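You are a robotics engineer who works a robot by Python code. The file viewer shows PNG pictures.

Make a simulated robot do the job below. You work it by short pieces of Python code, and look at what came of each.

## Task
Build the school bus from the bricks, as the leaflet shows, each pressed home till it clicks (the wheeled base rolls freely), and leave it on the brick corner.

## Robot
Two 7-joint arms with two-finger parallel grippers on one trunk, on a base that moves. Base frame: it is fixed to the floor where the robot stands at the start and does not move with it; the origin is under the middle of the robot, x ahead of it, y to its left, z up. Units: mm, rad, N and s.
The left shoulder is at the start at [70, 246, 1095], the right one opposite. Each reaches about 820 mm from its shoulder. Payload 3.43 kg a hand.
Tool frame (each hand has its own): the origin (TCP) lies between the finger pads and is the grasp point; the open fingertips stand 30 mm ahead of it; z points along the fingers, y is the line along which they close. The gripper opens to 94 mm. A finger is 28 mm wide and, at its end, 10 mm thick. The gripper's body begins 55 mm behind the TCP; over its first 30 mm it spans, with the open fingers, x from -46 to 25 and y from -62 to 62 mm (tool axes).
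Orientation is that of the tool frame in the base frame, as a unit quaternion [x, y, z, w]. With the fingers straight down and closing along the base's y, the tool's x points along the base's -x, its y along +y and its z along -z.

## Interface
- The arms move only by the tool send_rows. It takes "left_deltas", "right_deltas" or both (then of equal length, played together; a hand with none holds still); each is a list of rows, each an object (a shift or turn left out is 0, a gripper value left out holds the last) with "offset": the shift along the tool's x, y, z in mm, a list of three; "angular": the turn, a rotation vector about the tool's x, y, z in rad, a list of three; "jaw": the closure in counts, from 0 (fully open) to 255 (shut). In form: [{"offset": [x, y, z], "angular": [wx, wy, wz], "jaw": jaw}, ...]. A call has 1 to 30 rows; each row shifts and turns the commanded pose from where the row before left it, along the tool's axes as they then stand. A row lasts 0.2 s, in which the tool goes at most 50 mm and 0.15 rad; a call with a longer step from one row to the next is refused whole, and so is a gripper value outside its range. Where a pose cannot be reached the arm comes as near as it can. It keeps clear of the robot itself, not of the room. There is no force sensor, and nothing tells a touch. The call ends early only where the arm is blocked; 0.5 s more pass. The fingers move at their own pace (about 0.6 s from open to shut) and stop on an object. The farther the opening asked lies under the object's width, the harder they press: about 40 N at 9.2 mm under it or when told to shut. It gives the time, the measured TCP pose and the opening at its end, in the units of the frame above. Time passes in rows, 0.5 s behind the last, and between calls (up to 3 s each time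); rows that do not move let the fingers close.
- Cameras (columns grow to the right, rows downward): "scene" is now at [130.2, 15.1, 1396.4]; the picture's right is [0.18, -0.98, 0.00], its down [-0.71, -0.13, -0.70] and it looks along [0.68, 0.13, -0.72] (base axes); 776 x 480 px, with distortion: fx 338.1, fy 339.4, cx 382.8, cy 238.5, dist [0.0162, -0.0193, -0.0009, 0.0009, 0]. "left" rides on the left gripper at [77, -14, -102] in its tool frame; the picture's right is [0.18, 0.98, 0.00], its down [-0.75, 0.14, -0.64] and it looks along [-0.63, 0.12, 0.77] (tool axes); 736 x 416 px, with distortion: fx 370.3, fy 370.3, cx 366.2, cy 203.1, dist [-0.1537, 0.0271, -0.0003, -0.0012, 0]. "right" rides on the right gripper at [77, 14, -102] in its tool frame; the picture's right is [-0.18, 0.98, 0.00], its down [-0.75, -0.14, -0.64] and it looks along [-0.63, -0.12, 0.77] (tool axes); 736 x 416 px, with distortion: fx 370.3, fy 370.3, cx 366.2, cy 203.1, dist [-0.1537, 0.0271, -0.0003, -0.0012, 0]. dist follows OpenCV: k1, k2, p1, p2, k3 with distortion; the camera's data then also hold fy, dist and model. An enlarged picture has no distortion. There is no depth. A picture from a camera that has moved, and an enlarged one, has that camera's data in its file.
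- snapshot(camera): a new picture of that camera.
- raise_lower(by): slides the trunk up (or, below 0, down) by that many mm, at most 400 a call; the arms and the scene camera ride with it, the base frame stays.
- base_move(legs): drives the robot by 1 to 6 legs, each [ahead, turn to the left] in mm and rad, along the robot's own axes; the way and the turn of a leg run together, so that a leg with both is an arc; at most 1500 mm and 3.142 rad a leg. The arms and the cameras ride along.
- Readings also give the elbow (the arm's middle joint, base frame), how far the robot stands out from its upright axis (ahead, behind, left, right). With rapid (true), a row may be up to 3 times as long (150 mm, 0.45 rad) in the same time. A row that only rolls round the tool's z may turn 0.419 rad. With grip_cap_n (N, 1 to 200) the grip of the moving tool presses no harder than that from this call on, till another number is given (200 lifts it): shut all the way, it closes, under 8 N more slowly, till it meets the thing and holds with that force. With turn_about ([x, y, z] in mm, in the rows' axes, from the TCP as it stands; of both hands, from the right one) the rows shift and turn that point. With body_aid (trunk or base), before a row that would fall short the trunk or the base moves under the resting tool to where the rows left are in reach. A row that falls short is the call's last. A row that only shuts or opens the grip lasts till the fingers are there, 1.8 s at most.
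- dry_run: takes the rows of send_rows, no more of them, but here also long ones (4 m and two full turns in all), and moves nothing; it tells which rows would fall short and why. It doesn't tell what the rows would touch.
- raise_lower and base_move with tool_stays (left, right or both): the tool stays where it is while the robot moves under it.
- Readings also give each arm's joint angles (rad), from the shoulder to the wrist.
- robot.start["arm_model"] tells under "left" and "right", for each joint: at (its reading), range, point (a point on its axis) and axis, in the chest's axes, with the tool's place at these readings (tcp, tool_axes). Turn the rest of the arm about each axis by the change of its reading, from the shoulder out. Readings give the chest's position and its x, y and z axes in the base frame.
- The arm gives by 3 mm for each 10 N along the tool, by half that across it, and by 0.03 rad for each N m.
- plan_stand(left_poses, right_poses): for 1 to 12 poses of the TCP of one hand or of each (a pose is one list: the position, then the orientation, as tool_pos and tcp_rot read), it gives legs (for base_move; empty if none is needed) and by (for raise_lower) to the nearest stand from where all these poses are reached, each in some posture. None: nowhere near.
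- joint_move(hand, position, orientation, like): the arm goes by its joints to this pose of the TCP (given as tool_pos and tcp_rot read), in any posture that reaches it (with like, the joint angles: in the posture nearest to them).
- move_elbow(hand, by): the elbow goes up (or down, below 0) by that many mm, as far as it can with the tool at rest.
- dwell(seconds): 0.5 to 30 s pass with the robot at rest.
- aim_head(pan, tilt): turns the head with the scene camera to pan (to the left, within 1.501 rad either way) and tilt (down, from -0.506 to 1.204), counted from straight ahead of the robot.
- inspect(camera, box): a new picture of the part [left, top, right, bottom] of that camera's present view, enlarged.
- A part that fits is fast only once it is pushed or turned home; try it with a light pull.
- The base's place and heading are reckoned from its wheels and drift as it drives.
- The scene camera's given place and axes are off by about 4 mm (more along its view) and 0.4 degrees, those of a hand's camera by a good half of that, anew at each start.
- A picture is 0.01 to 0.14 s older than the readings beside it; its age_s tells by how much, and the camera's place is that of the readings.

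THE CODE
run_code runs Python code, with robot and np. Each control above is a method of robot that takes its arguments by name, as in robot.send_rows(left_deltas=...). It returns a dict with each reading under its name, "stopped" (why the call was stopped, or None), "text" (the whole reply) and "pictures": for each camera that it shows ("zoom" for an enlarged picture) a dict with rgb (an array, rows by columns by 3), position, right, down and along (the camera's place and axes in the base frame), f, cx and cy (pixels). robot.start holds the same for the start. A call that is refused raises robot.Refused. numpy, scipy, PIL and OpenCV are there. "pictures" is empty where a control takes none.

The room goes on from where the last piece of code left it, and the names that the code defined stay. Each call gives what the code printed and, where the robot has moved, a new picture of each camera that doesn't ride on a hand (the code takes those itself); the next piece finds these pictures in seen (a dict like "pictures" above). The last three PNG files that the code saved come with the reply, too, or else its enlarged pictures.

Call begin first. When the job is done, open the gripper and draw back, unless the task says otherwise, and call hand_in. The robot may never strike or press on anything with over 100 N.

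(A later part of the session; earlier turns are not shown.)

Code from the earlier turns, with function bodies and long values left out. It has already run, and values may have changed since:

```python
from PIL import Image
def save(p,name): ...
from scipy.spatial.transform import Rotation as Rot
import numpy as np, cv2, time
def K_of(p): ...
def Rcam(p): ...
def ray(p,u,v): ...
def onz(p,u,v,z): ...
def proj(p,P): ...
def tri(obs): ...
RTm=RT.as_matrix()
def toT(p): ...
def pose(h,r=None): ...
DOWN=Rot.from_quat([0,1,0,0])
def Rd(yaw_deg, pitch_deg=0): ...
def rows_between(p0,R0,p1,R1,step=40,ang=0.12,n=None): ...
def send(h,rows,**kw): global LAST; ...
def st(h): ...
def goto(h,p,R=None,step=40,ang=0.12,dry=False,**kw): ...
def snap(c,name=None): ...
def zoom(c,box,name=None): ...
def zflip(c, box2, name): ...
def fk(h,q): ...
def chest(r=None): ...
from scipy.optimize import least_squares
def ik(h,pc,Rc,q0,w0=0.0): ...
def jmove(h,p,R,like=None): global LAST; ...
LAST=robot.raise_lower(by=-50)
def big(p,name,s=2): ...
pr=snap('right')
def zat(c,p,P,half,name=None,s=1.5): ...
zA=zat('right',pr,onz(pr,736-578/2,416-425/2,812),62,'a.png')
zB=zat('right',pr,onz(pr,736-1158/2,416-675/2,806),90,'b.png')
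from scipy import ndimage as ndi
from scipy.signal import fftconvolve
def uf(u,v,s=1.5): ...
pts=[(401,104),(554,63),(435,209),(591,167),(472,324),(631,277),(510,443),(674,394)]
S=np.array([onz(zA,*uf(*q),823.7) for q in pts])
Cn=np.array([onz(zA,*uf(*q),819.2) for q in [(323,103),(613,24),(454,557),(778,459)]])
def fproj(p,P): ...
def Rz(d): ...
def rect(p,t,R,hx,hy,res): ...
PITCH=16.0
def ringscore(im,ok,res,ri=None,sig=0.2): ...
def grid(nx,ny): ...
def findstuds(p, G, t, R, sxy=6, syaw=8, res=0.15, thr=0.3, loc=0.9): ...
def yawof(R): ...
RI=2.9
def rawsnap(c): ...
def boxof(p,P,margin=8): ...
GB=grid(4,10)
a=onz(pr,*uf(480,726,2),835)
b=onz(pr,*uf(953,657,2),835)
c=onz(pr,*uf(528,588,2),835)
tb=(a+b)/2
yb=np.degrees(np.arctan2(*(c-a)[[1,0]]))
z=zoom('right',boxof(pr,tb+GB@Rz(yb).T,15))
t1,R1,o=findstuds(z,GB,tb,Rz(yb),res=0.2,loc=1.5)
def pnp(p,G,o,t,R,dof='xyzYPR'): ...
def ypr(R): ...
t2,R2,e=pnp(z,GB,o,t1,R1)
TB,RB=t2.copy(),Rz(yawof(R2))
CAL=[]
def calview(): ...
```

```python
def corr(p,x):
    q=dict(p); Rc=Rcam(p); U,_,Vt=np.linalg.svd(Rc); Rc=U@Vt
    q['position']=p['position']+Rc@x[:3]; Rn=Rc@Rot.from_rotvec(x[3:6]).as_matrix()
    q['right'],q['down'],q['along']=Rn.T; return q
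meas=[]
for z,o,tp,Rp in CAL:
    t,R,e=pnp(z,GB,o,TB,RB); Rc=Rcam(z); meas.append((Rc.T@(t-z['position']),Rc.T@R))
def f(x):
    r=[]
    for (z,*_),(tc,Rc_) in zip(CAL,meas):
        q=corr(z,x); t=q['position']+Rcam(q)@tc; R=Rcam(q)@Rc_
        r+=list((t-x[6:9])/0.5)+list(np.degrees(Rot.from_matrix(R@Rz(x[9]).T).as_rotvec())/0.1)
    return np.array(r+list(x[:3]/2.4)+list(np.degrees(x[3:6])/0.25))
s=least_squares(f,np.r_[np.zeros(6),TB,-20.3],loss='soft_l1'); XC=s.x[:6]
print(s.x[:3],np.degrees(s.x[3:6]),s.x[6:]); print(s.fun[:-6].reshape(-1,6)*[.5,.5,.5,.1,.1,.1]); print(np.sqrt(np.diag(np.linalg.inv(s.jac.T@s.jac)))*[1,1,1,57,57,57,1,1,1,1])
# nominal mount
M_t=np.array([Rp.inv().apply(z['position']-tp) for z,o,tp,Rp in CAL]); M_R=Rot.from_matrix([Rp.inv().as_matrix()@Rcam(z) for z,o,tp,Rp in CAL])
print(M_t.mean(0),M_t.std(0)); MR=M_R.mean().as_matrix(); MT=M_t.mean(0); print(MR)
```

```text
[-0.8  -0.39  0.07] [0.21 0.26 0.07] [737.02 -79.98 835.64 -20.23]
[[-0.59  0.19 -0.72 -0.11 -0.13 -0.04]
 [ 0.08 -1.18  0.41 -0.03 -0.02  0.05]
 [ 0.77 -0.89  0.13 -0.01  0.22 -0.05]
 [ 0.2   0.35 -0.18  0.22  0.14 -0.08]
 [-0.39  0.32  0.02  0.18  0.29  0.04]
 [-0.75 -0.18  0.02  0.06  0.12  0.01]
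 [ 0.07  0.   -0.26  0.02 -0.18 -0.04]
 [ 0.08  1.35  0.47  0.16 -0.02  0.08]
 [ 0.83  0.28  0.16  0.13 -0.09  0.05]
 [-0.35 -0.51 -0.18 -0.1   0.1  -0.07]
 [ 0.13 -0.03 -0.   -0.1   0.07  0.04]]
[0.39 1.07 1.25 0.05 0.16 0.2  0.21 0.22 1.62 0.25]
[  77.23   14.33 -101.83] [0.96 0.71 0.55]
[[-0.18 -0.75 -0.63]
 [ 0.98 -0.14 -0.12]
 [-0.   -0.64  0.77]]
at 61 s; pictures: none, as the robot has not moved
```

```python
TB=s.x[6:9].copy(); RB=Rz(s.x[9])
def csnap(): return corr(rawsnap('right'),XC)
def czoom(box): return corr(zoom('right',box),XC)
MTc=MT+MR@XC[:3]; MRc=MR@Rot.from_rotvec(XC[3:6]).as_matrix()
def tool_of(p):
    R=Rcam(p)@MRc.T; return p['position']-R@MTc, R
def truepose():
    p=csnap(); z=czoom(boxof(p,TB+GB@RB.T,15))
    t1,R1,o=findstuds(z,GB,TB,RB,sxy=4,syaw=1,res=0.2,loc=1.2)
    t2,R2,e=pnp(z,GB,o,t1,R1); tp,Rp=tool_of(z)
    Rt=RB@R2.T@Rp; return TB+RB@R2.T@(tp-t2),Rt,tp,Rp,e
def rep(tag):
    a,Ra,b,Rb,e=truepose(); print(tag,'true',a,ypr(Ra@DOWN.as_matrix().T),'cam-read',b,ypr(Rb@DOWN.as_matrix().T),'reply',pose('right')[0],round(e,2))
def rel(d,dyaw=0,n=None,h='right',extra=None,**kw):
    p0,R0=pose(h); rows=rows_between(p0,R0,p0+np.array(d,float),Rot.from_euler('z',dyaw,degrees=True)*R0,n=n)
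    if extra: rows+= [{} if False else {'offset':[0,0,0]}]*extra
    return send(h,rows,**kw)
r=robot.snapshot(camera='right'); print(r.keys())
goto('right',[745,-83,900],Rd(-20.2)); rep('0'); rep('0b')
LAST=robot.dwell(seconds=1); rep('dwell')
for d in [(1,0,0),(0,1,0),(0,0,-10),(0,0,-10),(-1,0,0),(0,-1,0),(0,0,20),(0.5,0,0),(0,0.5,0)]:
    rel(d,extra=2); rep(str(d))
big(csnap(),'a.png',1)
```

```text
dict_keys(['stopped', 'text', 'taken', 'pictures'])
!! None ['right hand out of reach, approached as far as the arm can: row 17 (row 17: joint 3, 7 at its end (1 is at the shoulder); short by 3.0 mm and 0.07 rad)']
0 true [737.56 -78.84 912.29] [-90.53  -0.37  -0.18] cam-read [738.29 -79.73 911.97] [-90.47  -0.29  -0.41] reply [739.64 -80.05 912.8 ] 0.05
0b true [737.61 -78.84 912.27] [-90.53  -0.37  -0.22] cam-read [738.29 -79.73 911.97] [-90.47  -0.29  -0.41] reply [739.64 -80.05 912.8 ] 0.05
dwell true [737.75 -78.37 912.47] [-90.56  -0.47  -0.2 ] cam-read [738.46 -79.32 912.22] [-90.49  -0.33  -0.39] reply [739.66 -79.64 913.1 ] 0.05
(1, 0, 0) true [737.7  -78.42 912.51] [-90.57  -0.45  -0.15] cam-read [738.44 -79.32 912.22] [-90.5   -0.33  -0.39] reply [739.76 -79.67 913.1 ] 0.05
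(0, 1, 0) true [738.27 -77.56 912.36] [-90.56  -0.5   -0.18] cam-read [738.89 -78.14 911.93] [-90.57  -0.42  -0.33] reply [738.92 -78.35 912.9 ] 0.05
(0, 0, -10) true [738.23 -75.83 903.51] [-90.58  -0.89  -0.45] cam-read [738.84 -77.63 904.19] [-90.46  -0.86  -0.55] reply [739.12 -76.42 903.5 ] 0.04
!! None ['right hand out of reach, approached as far as the arm can: row 1 (row 1: joint 3, 7 at its end (1 is at the shoulder); short by 11.0 mm and 0.0 rad)']
(0, 0, -10) true [738.25 -75.87 903.5 ] [-90.57  -0.88  -0.43] cam-read [738.88 -77.62 904.27] [-90.45  -0.85  -0.54] reply [739.21 -76.45 903.5 ] 0.05
(-1, 0, 0) true [737.   -76.32 903.55] [-90.57  -0.88  -0.41] cam-read [736.76 -77.61 902.7 ] [-90.53  -0.79  -0.59] reply [738.01 -76.59 905.  ] 0.04
(0, -1, 0) true [736.67 -77.18 904.32] [-90.56  -0.91  -0.42] cam-read [736.08 -78.79 904.2 ] [-90.61  -0.77  -0.67] reply [738.24 -77.19 904.6 ] 0.05
(0, 0, 20) true [736.31 -76.72 924.11] [-90.57  -0.95  -0.35] cam-read [736.46 -77.81 924.58] [-90.52  -0.87  -0.51] reply [737.07 -76.92 923.4 ] 0.05
(0.5, 0, 0) true [737.21 -77.41 923.64] [-90.61  -0.94  -0.44] cam-read [736.72 -78.3  922.25] [-90.6   -0.82  -0.61] reply [738.48 -78.73 923.4 ] 0.05
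(0, 0.5, 0) true [736.66 -76.85 923.64] [-90.57  -0.92  -0.38] cam-read [737.01 -77.46 922.46] [-90.55  -0.82  -0.64] reply [737.29 -76.88 924.  ] 0.05
at 72 s; pictures: scene, a.png
```

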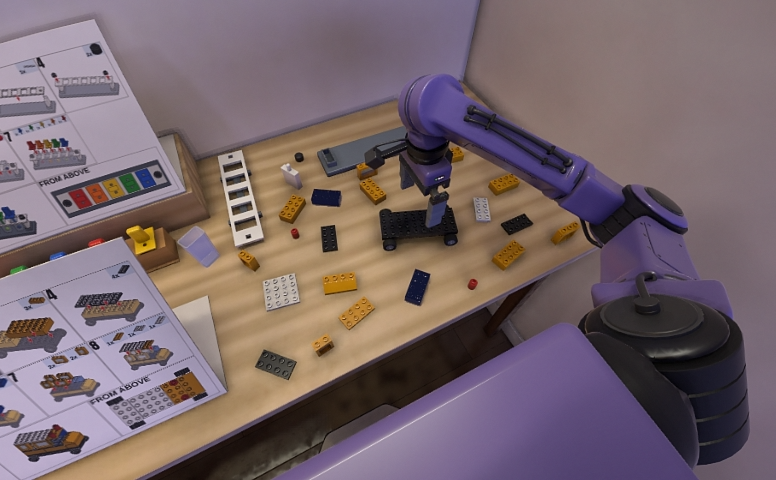

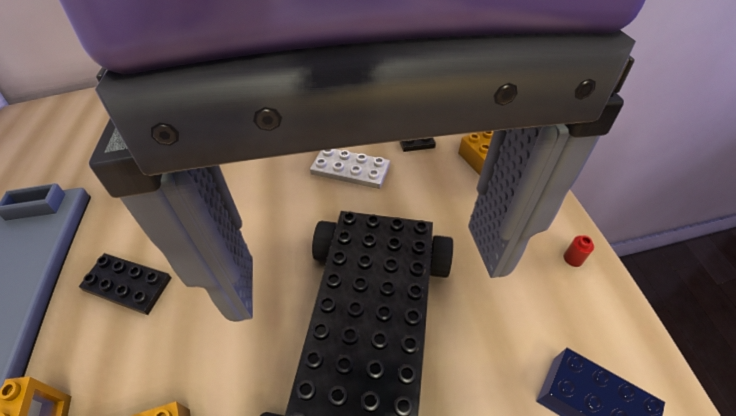

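```python
st('right'); print(RTm.T@np.array(LAST['right_elbow']))
rel((0,0,80)); st('right')
rows=[{'angular':[0,0,0.2]} for i in range(12)]
print(robot.dry_run(right_deltas=rows)['text'])
send('right',rows); st('right'); print(RTm.T@np.array(LAST['right_elbow']))
```

```text
right pos [737.29 -76.88 924.  ] yaw,pitch,roll [-90.6   -0.82  -0.53] gap 93.9 q [ 0.74  0.97  2.47  1.99 -0.98 -2.44 -3.  ] chest z 1138.9
[ 489.04 -276.89 1023.7 ]
right pos [ 740.51  -76.65 1003.  ] yaw,pitch,roll [-90.6   -0.82  -0.53] gap 93.9 q [ 1.11  1.05  2.24  1.97 -0.72 -2.48 -2.91] chest z 1146.7
every row is in reach
right pos [ 739.39  -78.19 1002.7 ] yaw,pitch,roll [131.86  -0.07   0.61] gap 93.9 q [ 1.55  1.14  1.75  1.97 -0.77 -2.15 -0.72] chest z 1138.7
[ 494.87 -298.7  1139.8 ]
at 76 s; pictures: scene
```

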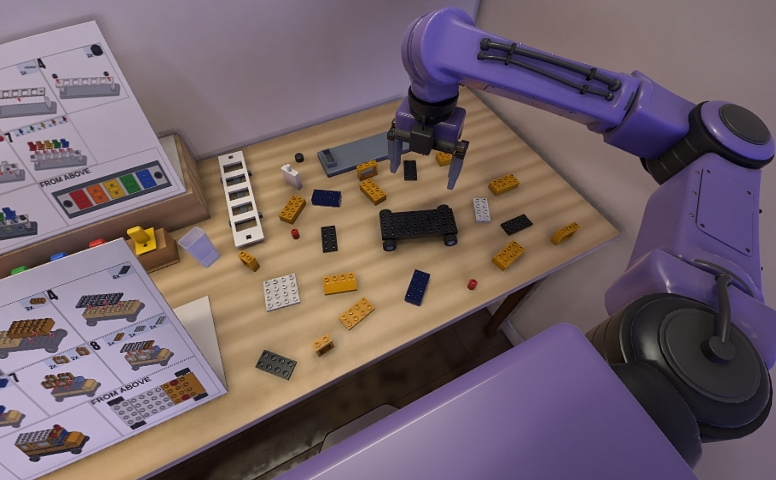

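```python
Dm=DOWN.as_matrix()
def yaw_now():
    y=ypr(pose('right')[1].as_matrix()@Dm.T)[0]
    q7=LAST['right_joint angles'][6]; guess=75-np.degrees(q7)
    return y+360*round((guess-y)/360)
def mv(p,yaw=None,pitch=0,step=40,ang=0.14,jaw=None,settle=0,**kw):
    p0,R0=pose('right'); y0=yaw_now(); yaw=y0 if yaw is None else yaw; p=np.array(p,float)
    T0=Rot.from_euler('z',-y0,degrees=True)*R0; T1=Rd(0,pitch); rv=(T0.inv()*T1).as_rotvec()
    n=max(1,int(np.ceil(np.linalg.norm(p-p0)/step)),int(np.ceil(np.hypot(np.radians(yaw-y0),np.linalg.norm(rv))/ang*1.02)))
    Rs=[Rot.from_euler('z',y0+(yaw-y0)*i/n,degrees=True)*T0*Rot.from_rotvec(rv*i/n) for i in range(n+1)]
    rows=[{'offset':[float(x) for x in Rs[i].inv().apply((p-p0)/n)],'angular':[float(x) for x in (Rs[i].inv()*Rs[i+1]).as_rotvec()]} for i in range(n)]
    if jaw is not None: rows[0]['jaw']=float(jaw)
    rows+=[{'offset':[0,0,0]}]*settle
    return send('right',rows,**kw)
mv([745,-83,950],-20.2); st('right')
mv([745,-83,900],-20.2,settle=2); st('right'); rep('0')
for d in [(1,0,0),(0,1,0),(0,0,-10),(0,0,-10),(-1,0,0),(0,-1,0),(0,0,20),(0.5,0,0),(0,0.5,0),(-2,0,0),(0,-2,0),(0,0,-20)]:
    rel(d,extra=2); rep(str(d))
rel((0,0,30))
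p=csnap(); tp,Rp=tool_of(p)
zl=czoom(boxof(p,tp+np.array([[14,47,30],[-14,47,30],[14,57,30],[14,47,0],[-14,47,0]])@Rp.T,15)); big(zl,'a.png')
zr=czoom(boxof(p,tp+np.array([[14,-47,30],[-14,-47,30],[14,-57,30],[14,-47,0],[-14,-47,0]])@Rp.T,15)); big(zr,'b.png')
```

```text
right pos [745.33 -82.61 952.4 ] yaw,pitch,roll [-20.28   0.22  -0.23] gap 93.9 q [ 1.74  1.15  1.39  1.96 -0.93 -1.85  1.74] chest z 1139.0
right pos [744.95 -82.8  899.  ] yaw,pitch,roll [-20.28  -0.23  -0.11] gap 93.9 q [ 1.65  1.14  1.33  1.95 -1.09 -1.69  1.67] chest z 1139.0
0 true [744.02 -82.19 898.2 ] [-20.22   0.05  -0.18] cam-read [744.88 -82.75 898.12] [-20.16  -0.15  -0.18] reply [744.95 -82.8  899.  ] 0.07
(1, 0, 0) true [744.74 -81.36 898.66] [-20.23   0.04  -0.17] cam-read [744.97 -81.29 899.19] [-20.16  -0.12  -0.22] reply [745.25 -81.53 899.  ] 0.06
(0, 1, 0) true [744.76 -81.35 898.69] [-20.22   0.01  -0.2 ] cam-read [744.97 -81.37 899.3 ] [-20.15  -0.13  -0.21] reply [745.25 -81.53 899.1 ] 0.05
(0, 0, -10) true [745.3  -81.29 888.74] [-20.24   0.01  -0.23] cam-read [744.88 -81.22 889.37] [-20.18  -0.11  -0.18] reply [745.57 -81.53 889.3 ] 0.11
(0, 0, -10) true [745.02 -80.7  878.15] [-20.21   0.11  -0.25] cam-read [744.56 -80.48 878.13] [-20.14  -0.09  -0.15] reply [744.92 -80.27 878.7 ] 0.06
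(-1, 0, 0) true [744.91 -80.83 878.39] [-20.23   0.02  -0.21] cam-read [744.49 -80.65 878.4 ] [-20.16  -0.14  -0.13] reply [744.89 -80.37 879.  ] 0.06
(0, -1, 0) true [744.57 -81.79 878.23] [-20.21   0.06  -0.16] cam-read [744.28 -82.88 877.61] [-20.18  -0.08  -0.11] reply [745.51 -81.72 877.9 ] 0.05
(0, 0, 20) true [744.32 -81.82 898.04] [-20.25  -0.06  -0.16] cam-read [743.45 -81.93 898.18] [-20.15  -0.2   -0.15] reply [743.99 -81.55 899.3 ] 0.06
(0.5, 0, 0) true [744.64 -81.93 897.93] [-20.24  -0.01  -0.19] cam-read [743.71 -82.11 898.11] [-20.13  -0.14  -0.17] reply [744.27 -81.64 899.2 ] 0.06
(0, 0.5, 0) true [744.61 -81.88 897.93] [-20.22   0.02  -0.17] cam-read [743.65 -81.98 898.1 ] [-20.12  -0.14  -0.17] reply [744.18 -81.61 899.2 ] 0.06
(-2, 0, 0) true [742.31 -81.86 898.83] [-20.21  -0.01  -0.15] cam-read [743.52 -82.77 899.59] [-20.18  -0.21  -0.12] reply [742.44 -81.47 899.7 ] 0.07
(0, -2, 0) true [742.99 -84.1  898.52] [-20.22   0.01  -0.14] cam-read [743.37 -84.3  899.17] [-20.22  -0.12  -0.15] reply [743.71 -84.71 898.6 ] 0.07
(0, 0, -20) true [742.12 -84.38 877.41] [-20.25   0.15  -0.22] cam-read [742.3  -85.26 877.58] [-20.29  -0.12  -0.18] reply [742.69 -84.6  877.7 ] 0.1
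at 91 s; pictures: scene, a.png, b.png
```

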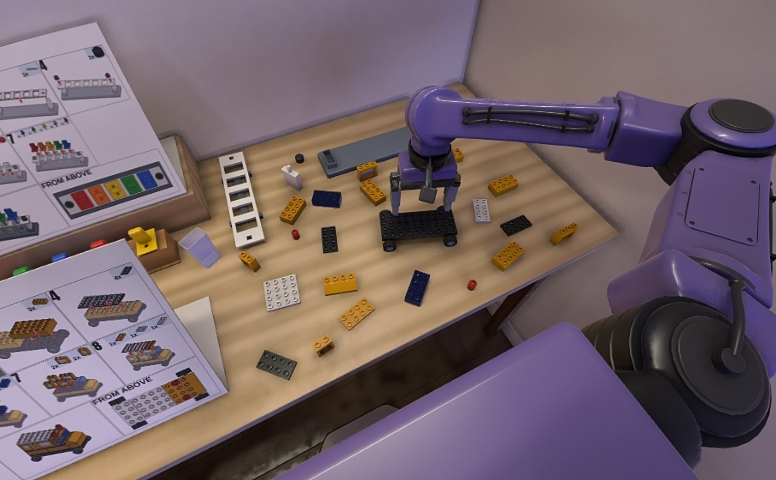

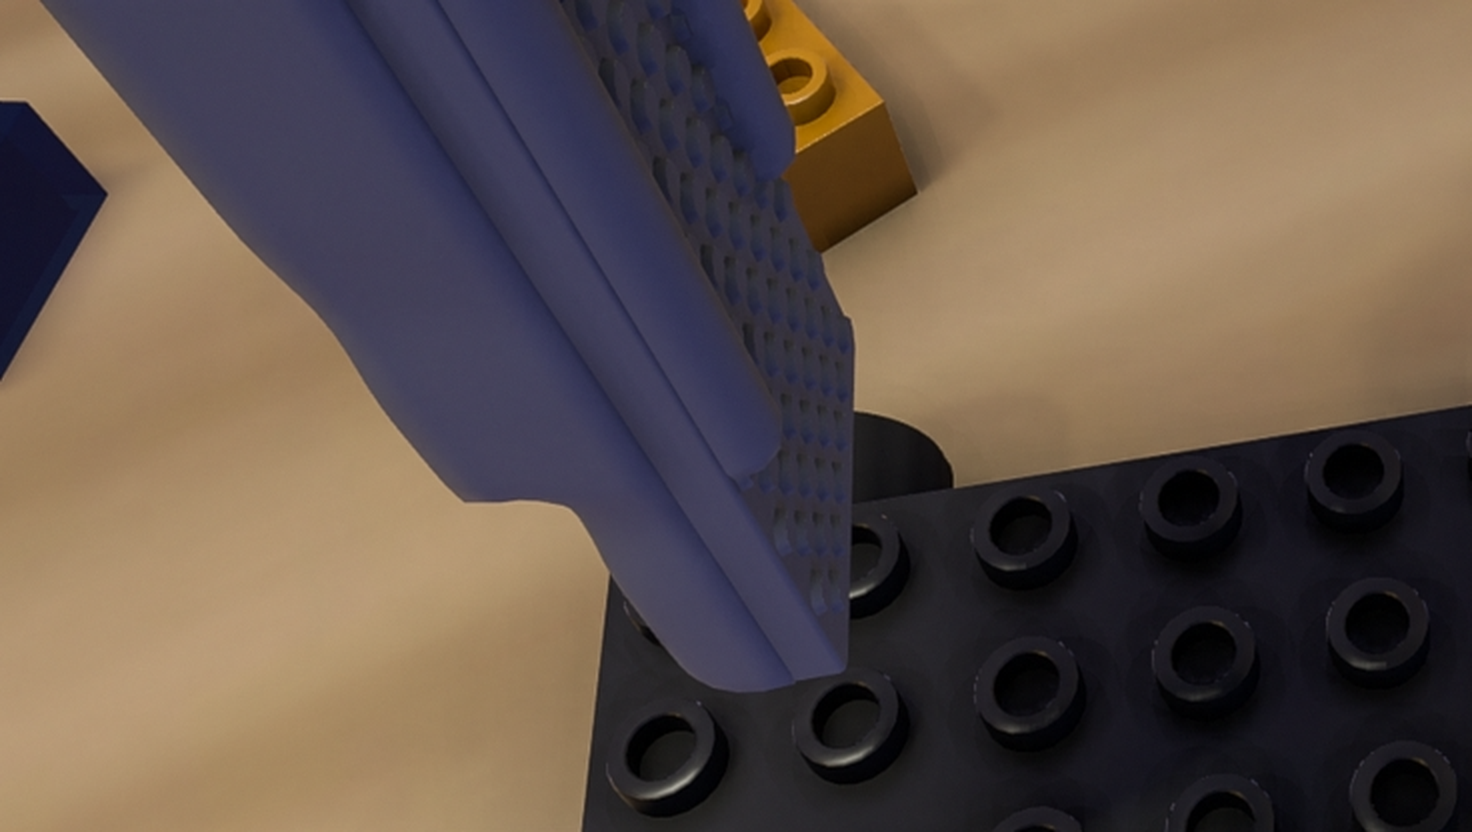

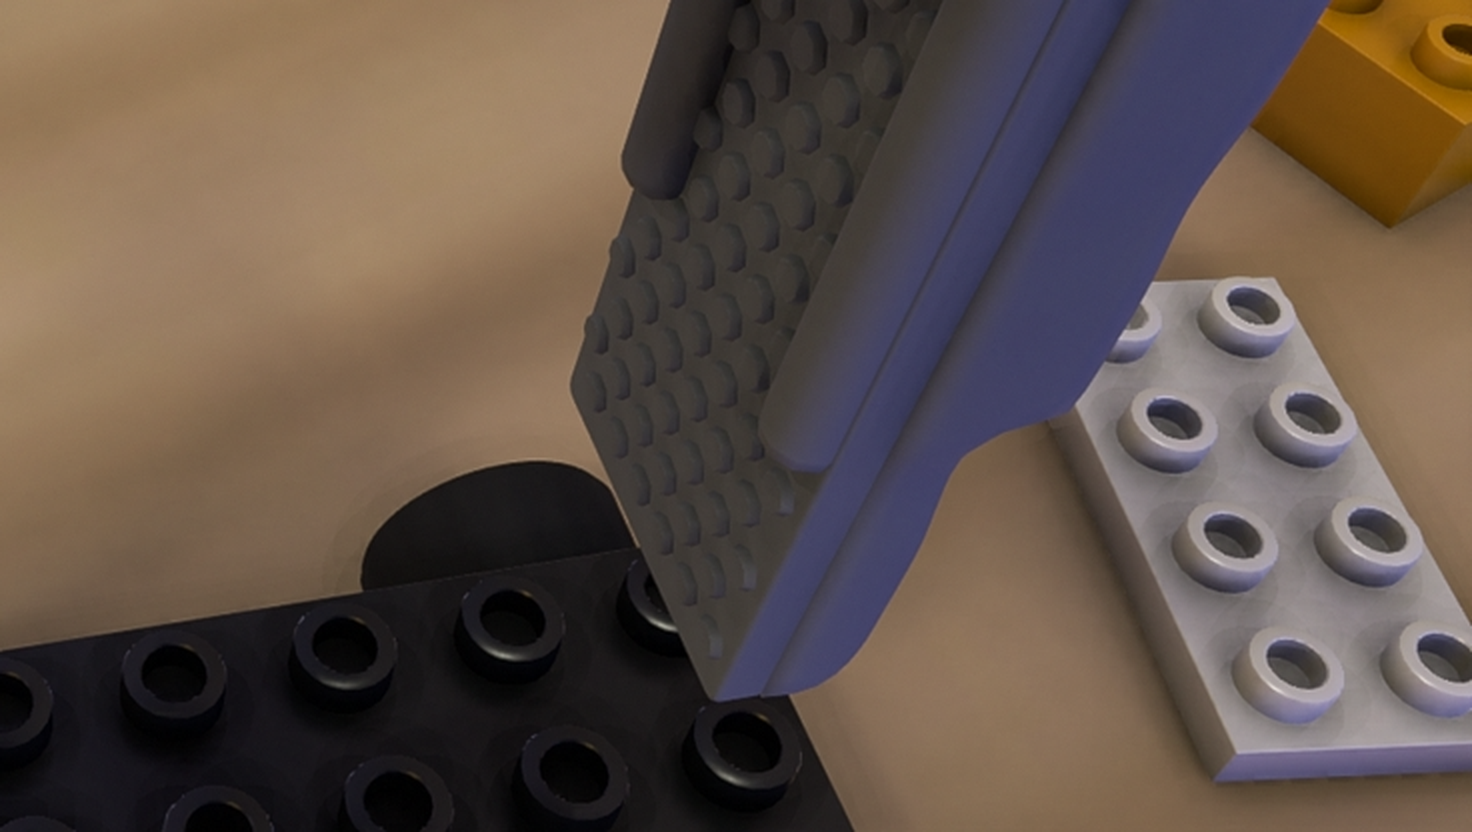

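```python
def intool(p):
    tp,Rp=tool_of(p); q=dict(p); q['position']=Rp.T@(p['position']-tp)
    for k in('right','down','along'): q[k]=Rp.T@p[k]
    return q
for z,pp in((zl,[(843,672),(853,320),(690,672),(470,500),(575,510)]),(zr,[(715,698),(571,385),(850,672),(1070,408),(960,460)])):
    q=intool(z)
    for u,v in pp:
        w=ray(q,*uf(u,v,2)); o=q['position']; print((u,v),'z=30:',o+w*(30-o[2])/w[2],' x=14:',o+w*(14-o[0])/w[0])
s6=toT(seen['scene'])
mv([800,-150,1000],0); st('right')
pr=csnap(); big(pr,'a.png')
```

```text
(843, 672) z=30: [13.53 48.09 30.  ]  x=14: [14.   47.84 29.05]
(853, 320) z=30: [-15.66  47.99  30.  ]  x=14: [ 14.    37.06 -11.82]
(690, 672) z=30: [11.59 58.47 30.  ]  x=14: [14.   56.83 25.19]
(470, 500) z=30: [-4.94 75.27 30.  ]  x=14: [14.   61.12 -0.17]
(575, 510) z=30: [-2.68 67.61 30.  ]  x=14: [14.   56.39  2.68]
(715, 698) z=30: [ 13.36 -48.42  30.  ]  x=14: [ 14.   -47.8   28.68]
(571, 385) z=30: [-13.92 -48.26  30.  ]  x=14: [ 14.   -29.4  -10.11]
(850, 672) z=30: [ 13.16 -58.26  30.  ]  x=14: [ 14.   -57.33  28.29]
(1070, 408) z=30: [ -4.91 -84.14  30.  ]  x=14: [ 14.   -61.75  -0.14]
(960, 460) z=30: [ -1.99 -73.86  30.  ]  x=14: [ 14.   -56.29   3.58]
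right pos [ 799.43 -152.02 1002.5 ] yaw,pitch,roll [ 0.18 -0.18  0.43] gap 93.9 q [ 1.81  1.13  1.42  1.67 -0.81 -1.97  1.18] chest z 1142.1
at 92 s; pictures: scene, a.png
```

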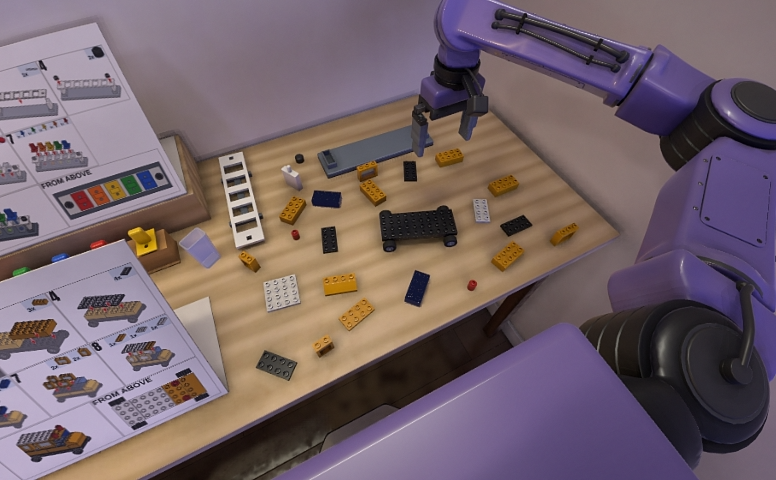

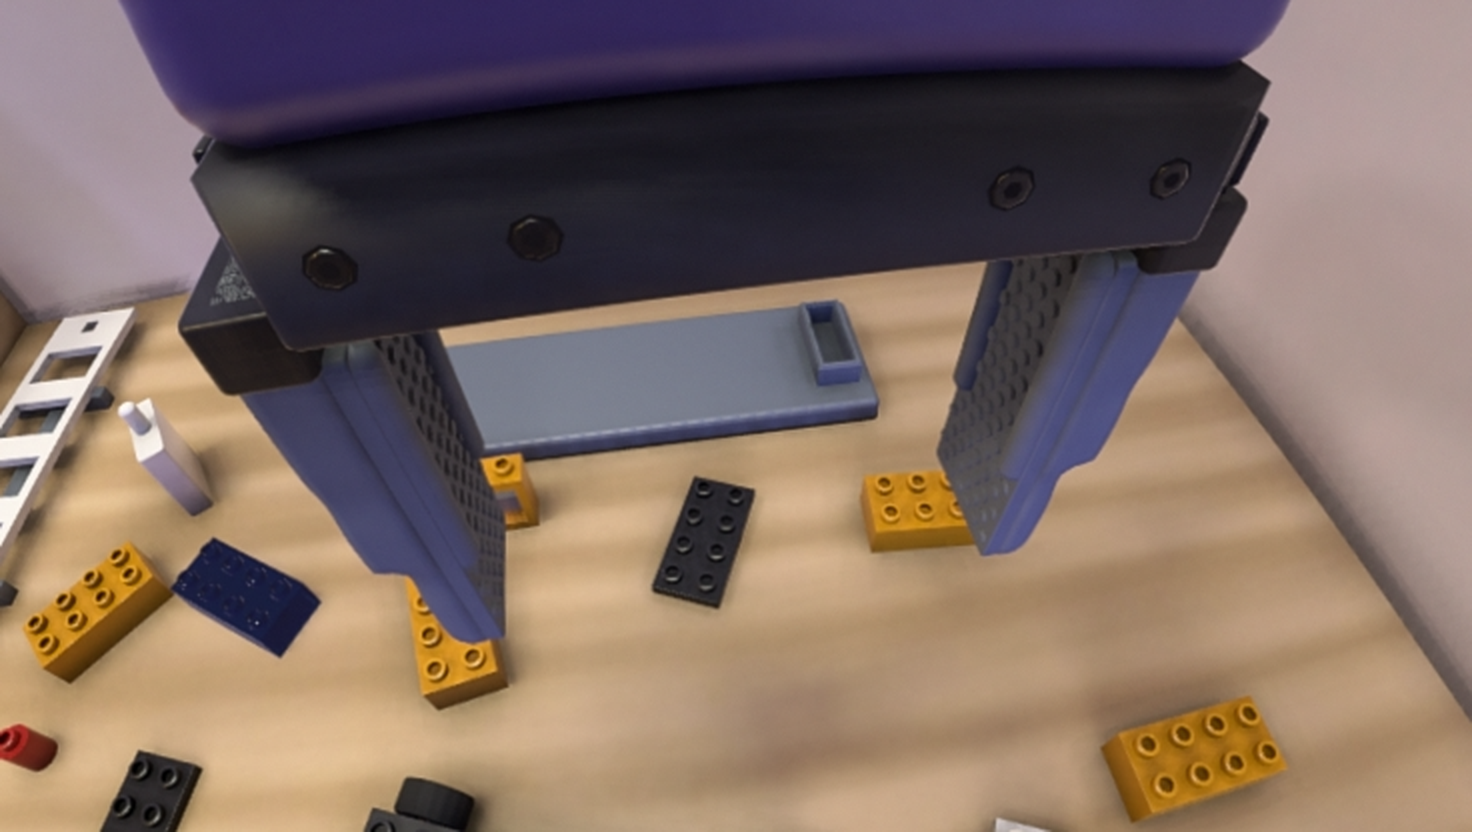

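```python
def ortho(p,x0,x1,y0,y1,z,res,name=None,gridstep=50):
    xs=np.arange(x1,x0,-res); ys=np.arange(y1,y0,-res); X,Y=np.meshgrid(xs,ys,indexing='ij')
    uv=fproj(p,np.stack([X,Y,np.full_like(X,z)],-1)).astype(np.float32)
    im=cv2.remap(p['rgb'],uv[...,0],uv[...,1],cv2.INTER_CUBIC).copy()
    if gridstep:
        for x in np.arange(np.ceil(x0/gridstep)*gridstep,x1,gridstep):
            i=int((x1-x)/res); im[i,::4]=255; cv2.putText(im,str(int(x)),(2,i-2),0,0.4,(0,255,0),1)
        for y in np.arange(np.ceil(y0/gridstep)*gridstep,y1,gridstep):
            j=int((y1-y)/res); im[::4,j]=255; cv2.putText(im,str(int(y)),(j+2,12),0,0.4,(0,255,0),1)
    if name: Image.fromarray(im).save(name)
    return im
zs1=zoom('scene',[230,140,450,400]); zs2=zoom('scene',[380,130,600,330])
i1=ortho(zs1,530,1030,-60,380,812.,0.55); i2=ortho(zs2,530,1030,-420,-60,812.,0.55)
Image.fromarray(np.hstack([i1,i2])).save('a.png')
```

```text
at 92 s; pictures: a.png
```

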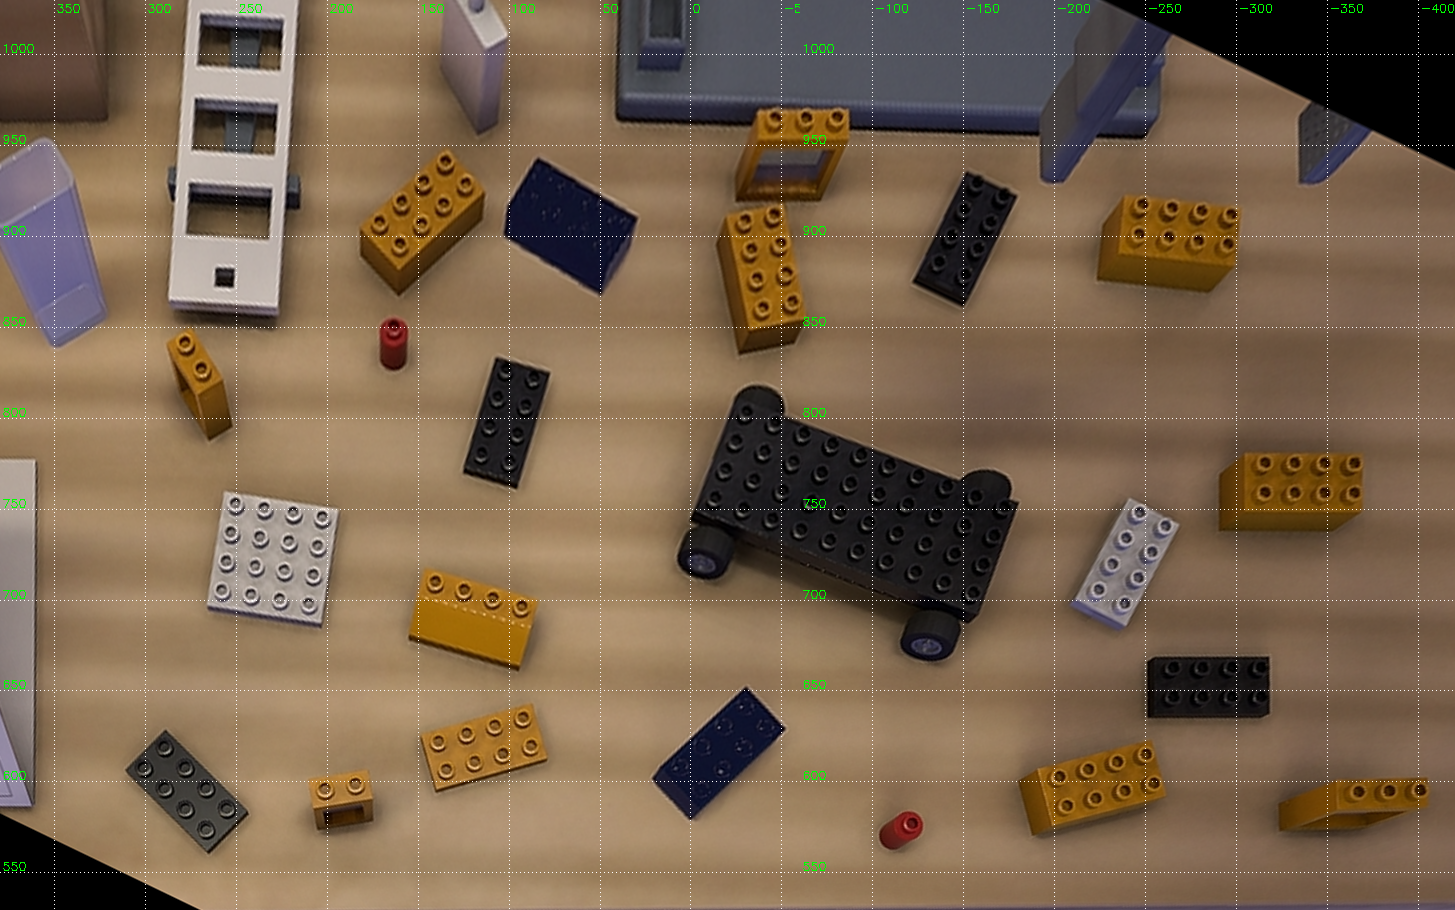

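```python
HB,HP,HS=19.2,6.4,4.5
def mkpart(nx,ny,h,studs=None):
    G=grid(nx,ny) if studs is None else np.array(studs,float); G=G.copy(); G[:,2]=h+HS
    return dict(nx=nx,ny=ny,h=h,G=G,half=np.array([nx*8-0.1,ny*8-0.1,h/2]))
KIND=dict(brick=mkpart(4,2,HB),plate=mkpart(4,2,HP),p44=mkpart(4,4,HP),slope=mkpart(4,2,HB,[[x,8,0] for x in(-24,-8,8,24)]),
          w2=mkpart(2,1,2*HB),w3=mkpart(3,1,2*HB),rnd=mkpart(1,1,HB))
def partbox(k,t,R,extra=0):
    return (t+R@[0,0,(k['h']+extra)/2],R,k['half']+[0,0,extra/2])
def hits(o,P,box,m=0.0):
    c,R,h=box; a=R.T@(o-c); d=(P-o)@R; h=h+m
    with np.errstate(divide='ignore',invalid='ignore'):
        t1=(-h-a)/d; t2=(h-a)/d
    tn=np.minimum(t1,t2).max(-1); tf=np.maximum(t1,t2).min(-1)
    return (tn<tf)&(tn<1)&(tf>0)
def handboxes(p,gap=None):
    tp,Rp=tool_of(p); g=(LAST['right_finger_gap'] if gap is None else gap)/2
    B=[(tp+Rp@[-10,0,-75],Rp,np.array([36,64,21.]))]
    for s_ in(1,-1):
        B+=[(tp+Rp@[-0.5,s_*(g+5.5),15],Rp,np.array([14.5,5.5,15.])),(tp+Rp@[-0.5,s_*(g+7.5),-27],Rp,np.array([14.5,8.5,29.]))]
    return B
def visible(p,P,boxes,R=np.eye(3)):
    H,W=p['rgb'].shape[:2]; v=np.ones(len(P),bool)
    for d in([0,0,0],[2.6,0,0],[-2.6,0,0],[0,2.6,0],[0,-2.6,0]):
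        Q=P+R@np.array(d,float); uv=fproj(p,Q); v&=(uv[:,0]>0)&(uv[:,0]<W-1)&(uv[:,1]>0)&(uv[:,1]<H-1)
        for b in boxes: v&=~hits(p['position'],Q,b)
    return v
def detect(p,G,t,R,sxy,syaw,res,loc,thr):
    c=G.mean(0); c[2]=0; g0=G-c; t0=t+R@c; rad=np.hypot(g0[:,0],g0[:,1]).max(); ext=np.abs(g0).max(0)
    pad=sxy+6+min(rad*np.radians(syaw),rad); maps={}
    for zl in np.unique(np.round(G[:,2],2)):
        im,ok,xs,ys=rect(p,t0+R[:,2]*zl,R,ext[0]+pad,ext[1]+pad,res); Sx=ringscore(im,ok,res)
        maps[zl]=(Sx,ndi.gaussian_filter(ndi.maximum_filter(Sx,5),1.5))
    a=dx=dy=0
    if sxy>0:
        n=int(sxy/res); best=(-1e9,); da=max(0.25,np.degrees(0.35/max(rad,5)))
        for a in (np.arange(-syaw,syaw+1e-6,da) if syaw>0 and len(G)>1 else [0]):
            acc=0
            for q in g0@Rz(a).T:
                i=int(round((q[1]-ys[0])/res)); j=int(round((q[0]-xs[0])/res)); acc=acc+maps[np.round(q[2],2)][1][i-n:i+n+1,j-n:j+n+1]
            i,j=np.unravel_index(acc.argmax(),acc.shape)
            if acc[i,j]>best[0]: best=(acc[i,j],a,(j-n)*res,(i-n)*res)
        _,a,dx,dy=best
    out=[]; m=int(loc/res)
    for k,q in enumerate(g0@Rz(a).T+[dx,dy,0]):
        Sx=maps[np.round(q[2],2)][0]; i=int(round((q[1]-ys[0])/res)); j=int(round((q[0]-xs[0])/res)); w=Sx[i-m:i+m+1,j-m:j+m+1]
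        a_,b_=np.unravel_index(w.argmax(),w.shape)
        if w.max()<thr or a_ in(0,2*m) or b_ in (0,2*m): continue
        i+=a_-m; j+=b_-m
        oi=0.5*(Sx[i-1,j]-Sx[i+1,j])/(Sx[i-1,j]-2*Sx[i,j]+Sx[i+1,j]); oj=0.5*(Sx[i,j-1]-Sx[i,j+1])/(Sx[i,j-1]-2*Sx[i,j]+Sx[i,j+1])
        P=t0+R@np.array([xs[0]+(j+oj)*res,ys[0]+(i+oi)*res,q[2]]); out.append((k,fproj(p,P),Sx[i,j]))
    Rn=R@Rz(a); return t0+R@[dx,dy,0]-Rn@c,Rn,out
def fit(p,G,t,R,boxes=(),sxy=5,syaw=5,dof='xyzY',res=0.15,thr=0.3,loc=1.3):
    t=np.array(t,float); Gv=G[visible(p,t+G@R.T,boxes,R)]
    if len(Gv)==0: return dict(t=t,R=R,n=0,nv=0,e=9,o=[],G=Gv)
    t,R,o=detect(p,Gv,t,R,sxy,syaw,res,loc,thr); e=9
    for it in range(2):
        if it: 
            Gv=G[visible(p,t+G@R.T,boxes,R)]; t,R,o=detect(p,Gv,t,R,0,0,res,0.8,thr)
        for rej in (0.5,0.25,None):
            if 2*len(o)<len(dof): return dict(t=t,R=R,n=len(o),nv=len(Gv),e=9,o=o,G=Gv)
            t,R,e=pnp(p,Gv,o,t,R,dof)
            if rej:
                sc=np.linalg.norm(t-p['position'])/p['f']; o=[q for q in o if np.linalg.norm(fproj(p,t+R@Gv[q[0]])-q[1])*sc<rej]
    return dict(t=t,R=R,n=len(o),nv=len(Gv),e=e,o=o,G=Gv)
def boxpts(b):
    c,R,h=b; return c+np.array([[x,y,z] for x in(-1,1) for y in(-1,1) for z in(-1,1)])*h@R.T
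def overlay(p,name,fits=(),boxes=(),s=1.5,gamma=1.0):
    im=(255*(p['rgb']/255.)**gamma).astype(np.uint8); im=cv2.resize(im,None,fx=s,fy=s,interpolation=cv2.INTER_CUBIC)
    def px(P): return np.round(((fproj(p,P)+0.5)*s-0.5)*16).astype(np.int32)
    a=np.linspace(0,2*np.pi,24); circ=np.c_[np.cos(a),np.sin(a),0*a]*RI
    for f_ in fits:
        used={q[0] for q in f_['o']}
        for k,g in enumerate(f_['G']): cv2.polylines(im,[px(f_['t']+(g+circ)@f_['R'].T)],False,(0,255,0) if k in used else (255,0,0),1,cv2.LINE_AA,4)
    for b in boxes:
        q=px(boxpts(b))
        for i in range(8):
            for d in(1,2,4):
                if not i&d: cv2.line(im,tuple(int(v) for v in q[i]),tuple(int(v) for v in q[i|d]),(0,255,255),1,cv2.LINE_AA,4)
    if 'dist' in p and p['f']<350 or p.get('noflip'): Image.fromarray(im).save(name)
    else: Image.fromarray(im[::-1,::-1]).save(name)
ZT=800.0
PARTS=dict(Y1=('brick',909,146,-49),Y2=('brick',874,-38,11.5),Y3=('brick',895,-264,85),Y4=('brick',758,-326,90),Y5=('brick',594,-220,-75),
 K1=('plate',798,101,-16),K2=('plate',902,-153,-27),K3=('plate',595,278,43),K4=('plate',655,-290,90),U1=('brick',903,66,61),U2=('brick',612,-13,-46),
 SL=('slope',688,119,-106),YP=('plate',620,114,-75),W44=('p44',724,230,-8),W24=('plate',721,-240,-28),V2a=('w2',585,192,-80),V2b=('w2',803,262,30),V3a=('w3',930,-49,-88),V3b=('w3',580,-350,-88),R1=('rnd',836,163,0),R2=('rnd',572,-114,0))
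OBJ={n:dict(k=KIND[v[0]],t=np.array([v[1],v[2],ZT]),R=Rz(v[3])) for n,v in PARTS.items()}
def look_part(n,sxy=7,syaw=8,dof='xyzY',name=None,p=None,gamma=0.8,thr=0.3):
    ob=OBJ[n]; k=ob['k']; p=p or csnap()
    z=czoom(boxof(p,boxpts(partbox(k,ob['t'],ob['R'],HS)),6+sxy*1.5))
    f_=fit(z,k['G'],ob['t'],ob['R'],handboxes(z),sxy,syaw,dof,thr=thr); f_['z']=z
    print(n,'t',f_['t'],'ypr',ypr(f_['R']),'n',f_['n'],'/',f_['nv'],'e %.3f'%f_['e'])
    if name: overlay(z,name,[f_],[partbox(k,f_['t'],f_['R'])],gamma=gamma)
    return f_
mv([770,-326,900],90,settle=1); st('right'); print(LAST['stands out'])
f1=look_part('Y4',name='a.png')
```

```text
right pos [ 772.43 -325.14  900.5 ] yaw,pitch,roll [90.06 -0.03  0.16] gap 93.9 q [ 1.53  1.36  1.48  1.45 -1.03 -1.74 -0.95] chest z 1137.8
[555.0, 272.0, 560.0, 628.0]
Y4 t [ 756.89 -327.31  800.18] ypr [89.69  0.    0.  ] n 8 / 8 e 0.049
at 95 s; pictures: scene, a.png
```

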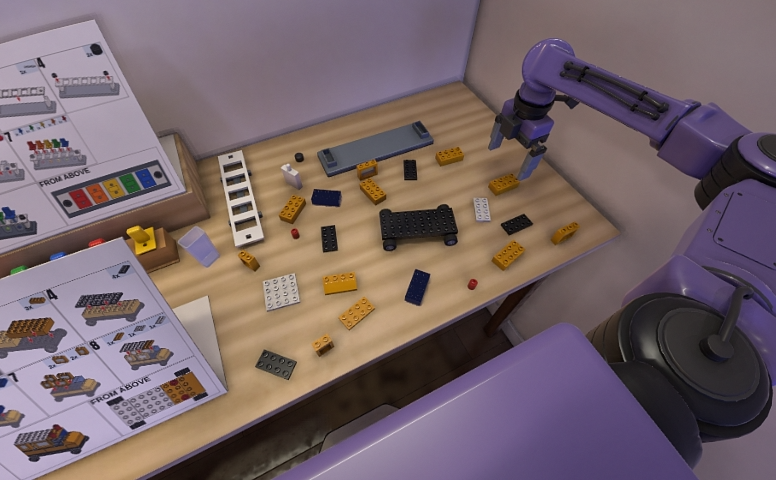

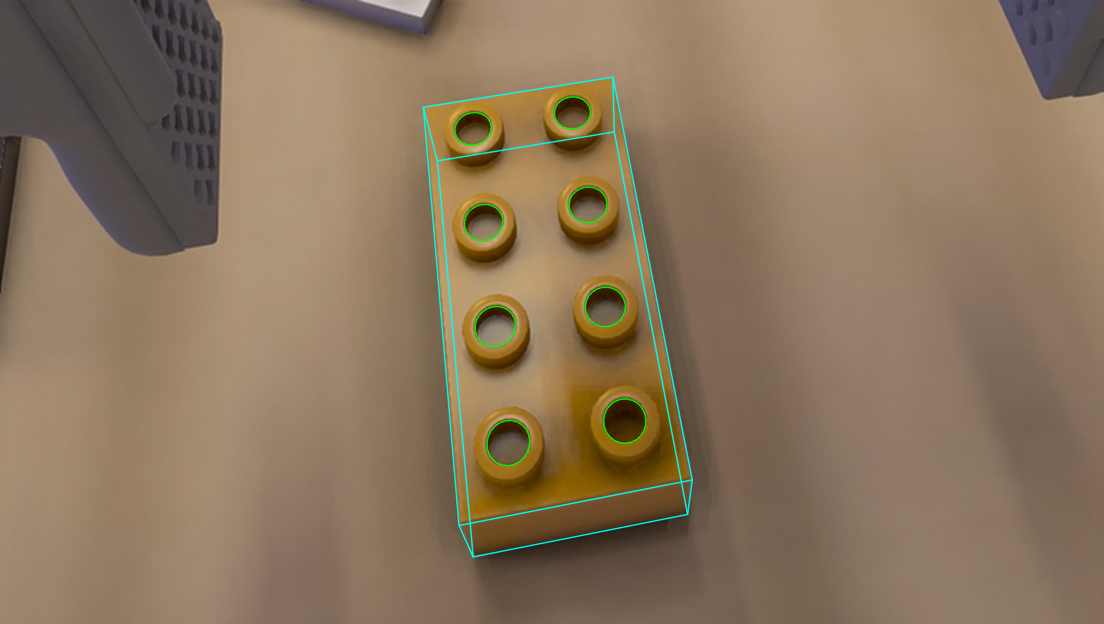

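```python
def jawof(gap): return float(np.clip(255*(1-gap/94.0),0,255))
def grip(gap,wait=0,**kw):
    return send('right',[{'jaw':jawof(gap)}]+[{'offset':[0,0,0]}]*wait,**kw)
def adjust(d,dyaw=0,dR=None,n=None,settle=2,**kw):
    # shift by d (table frame), turn by dyaw or dR (table frame) about the TCP
    p0,R0=pose('right'); Rn=(Rot.from_matrix(dR) if dR is not None else Rot.from_euler('z',dyaw,degrees=True))*R0
    rows=rows_between(p0,R0,p0+np.array(d,float),Rn,n=n)+[{'offset':[0,0,0]}]*settle
    return send('right',rows,**kw)
def wrap(a,m=360): return (a+m/2)%m-m/2
def approach(n,gyaw,gap,tip,off=(0,0),hover=32,name=None,thr=0.3,dof='xyzY'):
    # gyaw: tool yaw minus part yaw; off: grasp point in the part frame; tip: fingertip height over the table
    ob=OBJ[n]; k=ob['k']; ty=ob.get('ty')
    P=ob['t']+ob['R']@[off[0],off[1],0]; P[2]=ZT+k['h']+HS+30+hover*0.3
    yaw=yawof(ob['R'])+gyaw
    mv(P,yaw,jaw=jawof(gap),settle=2)
    f_=look_part(n,sxy=4,syaw=4,name=name,thr=thr,dof=dof)
    tp,Rp=tool_of(f_['z']); G=f_['t']+f_['R']@[off[0],off[1],tip+30]
    d=G-tp; Rg=Rz(yawof(f_['R'])+gyaw)@Dm; dR=Rg@Rp.T
    print(' to go',d,'turn',np.degrees(Rot.from_matrix(dR).as_rotvec()))
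    return f_,d,dR
def descend(d,dR):
    adjust([d[0],d[1],0],dR=dR,settle=0); adjust([0,0,d[2]],n=max(2,int(abs(d[2])/10)))
HELD={}
def inhand(n,t=None,R=None,sxy=2,syaw=2,dof='xyzRPY',name=None,p=None,thr=0.3,gamma=0.8):
    k=OBJ[n]['k']; p=p or csnap(); tp,Rp=tool_of(p)
    if t is None: t,R=HELD['t'],HELD['R']
    tw,Rw=tp+Rp@t,Rp@R
    z=czoom(boxof(p,boxpts(partbox(k,tw,Rw,HS)),8)); tp,Rp=tool_of(z); tw,Rw=tp+Rp@t,Rp@R
    f_=fit(z,k['G'],tw,Rw,handboxes(z),sxy,syaw,dof,thr=thr); f_['z']=z
    th,Rh=Rp.T@(f_['t']-tp),Rp.T@f_['R']
    print(n,'in hand',th,'ypr',ypr(Dm@Rh),'n',f_['n'],'/',f_['nv'],'e %.3f'%f_['e'],'gap',LAST['right_finger_gap'])
    if f_['e']<0.2: HELD.update(n=n,t=th,R=Rh)
    if name: overlay(z,name,[f_],[partbox(k,f_['t'],f_['R'])],gamma=gamma)
    return f_
def setheld(n,gyaw,tip,off=(0,0)):
    R=Dm.T@Rz(-gyaw); HELD.update(n=n,t=np.array([0,0,30.+tip])-R@[off[0],off[1],0],R=R)
OBJ['Y4'].update(t=f1['t'],R=f1['R'])
f_,d,dR=approach('Y4',0,50,7.5)
descend(d,dR); st('right')
f_=look_part('Y4',sxy=2,syaw=2); tp,Rp=tool_of(f_['z']); print(Rp.T@(f_['t']-tp))
grip(0,wait=1); st('right')
setheld('Y4',0,7.5); f_=inhand('Y4')
adjust([0,0,70]); f_=inhand('Y4',name='a.png')
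```

```text
Y4 t [ 756.57 -325.68  797.91] ypr [89.68  0.    0.  ] n 8 / 8 e 0.021
 to go [  2.58   1.18 -27.57] turn [0.32 0.17 0.04]
right pos [ 759.33 -326.71  836.5 ] yaw,pitch,roll [89.64  0.04  0.25] gap 50.4 q [ 1.44  1.35  1.4   1.43 -1.12 -1.51 -1.04] chest z 1146.2
Y4 t [ 757.28 -326.92  800.62] ypr [89.6  0.   0. ] n 8 / 8 e 0.026
[ 0.6  -0.03 37.05]
right pos [ 759.11 -326.75  836.3 ] yaw,pitch,roll [89.64  0.04  0.25] gap 30.5 q [ 1.44  1.35  1.4   1.44 -1.12 -1.5  -1.04] chest z 1146.2
Y4 in hand [ 0.62 -0.18 36.84] ypr [-0.01 -0.16 -0.36] n 8 / 8 e 0.052 gap 30.5
Y4 in hand [ 0.53 -0.15 36.93] ypr [ 0.02 -0.22 -0.25] n 8 / 8 e 0.060 gap 30.5
at 100 s; pictures: scene, a.png
```

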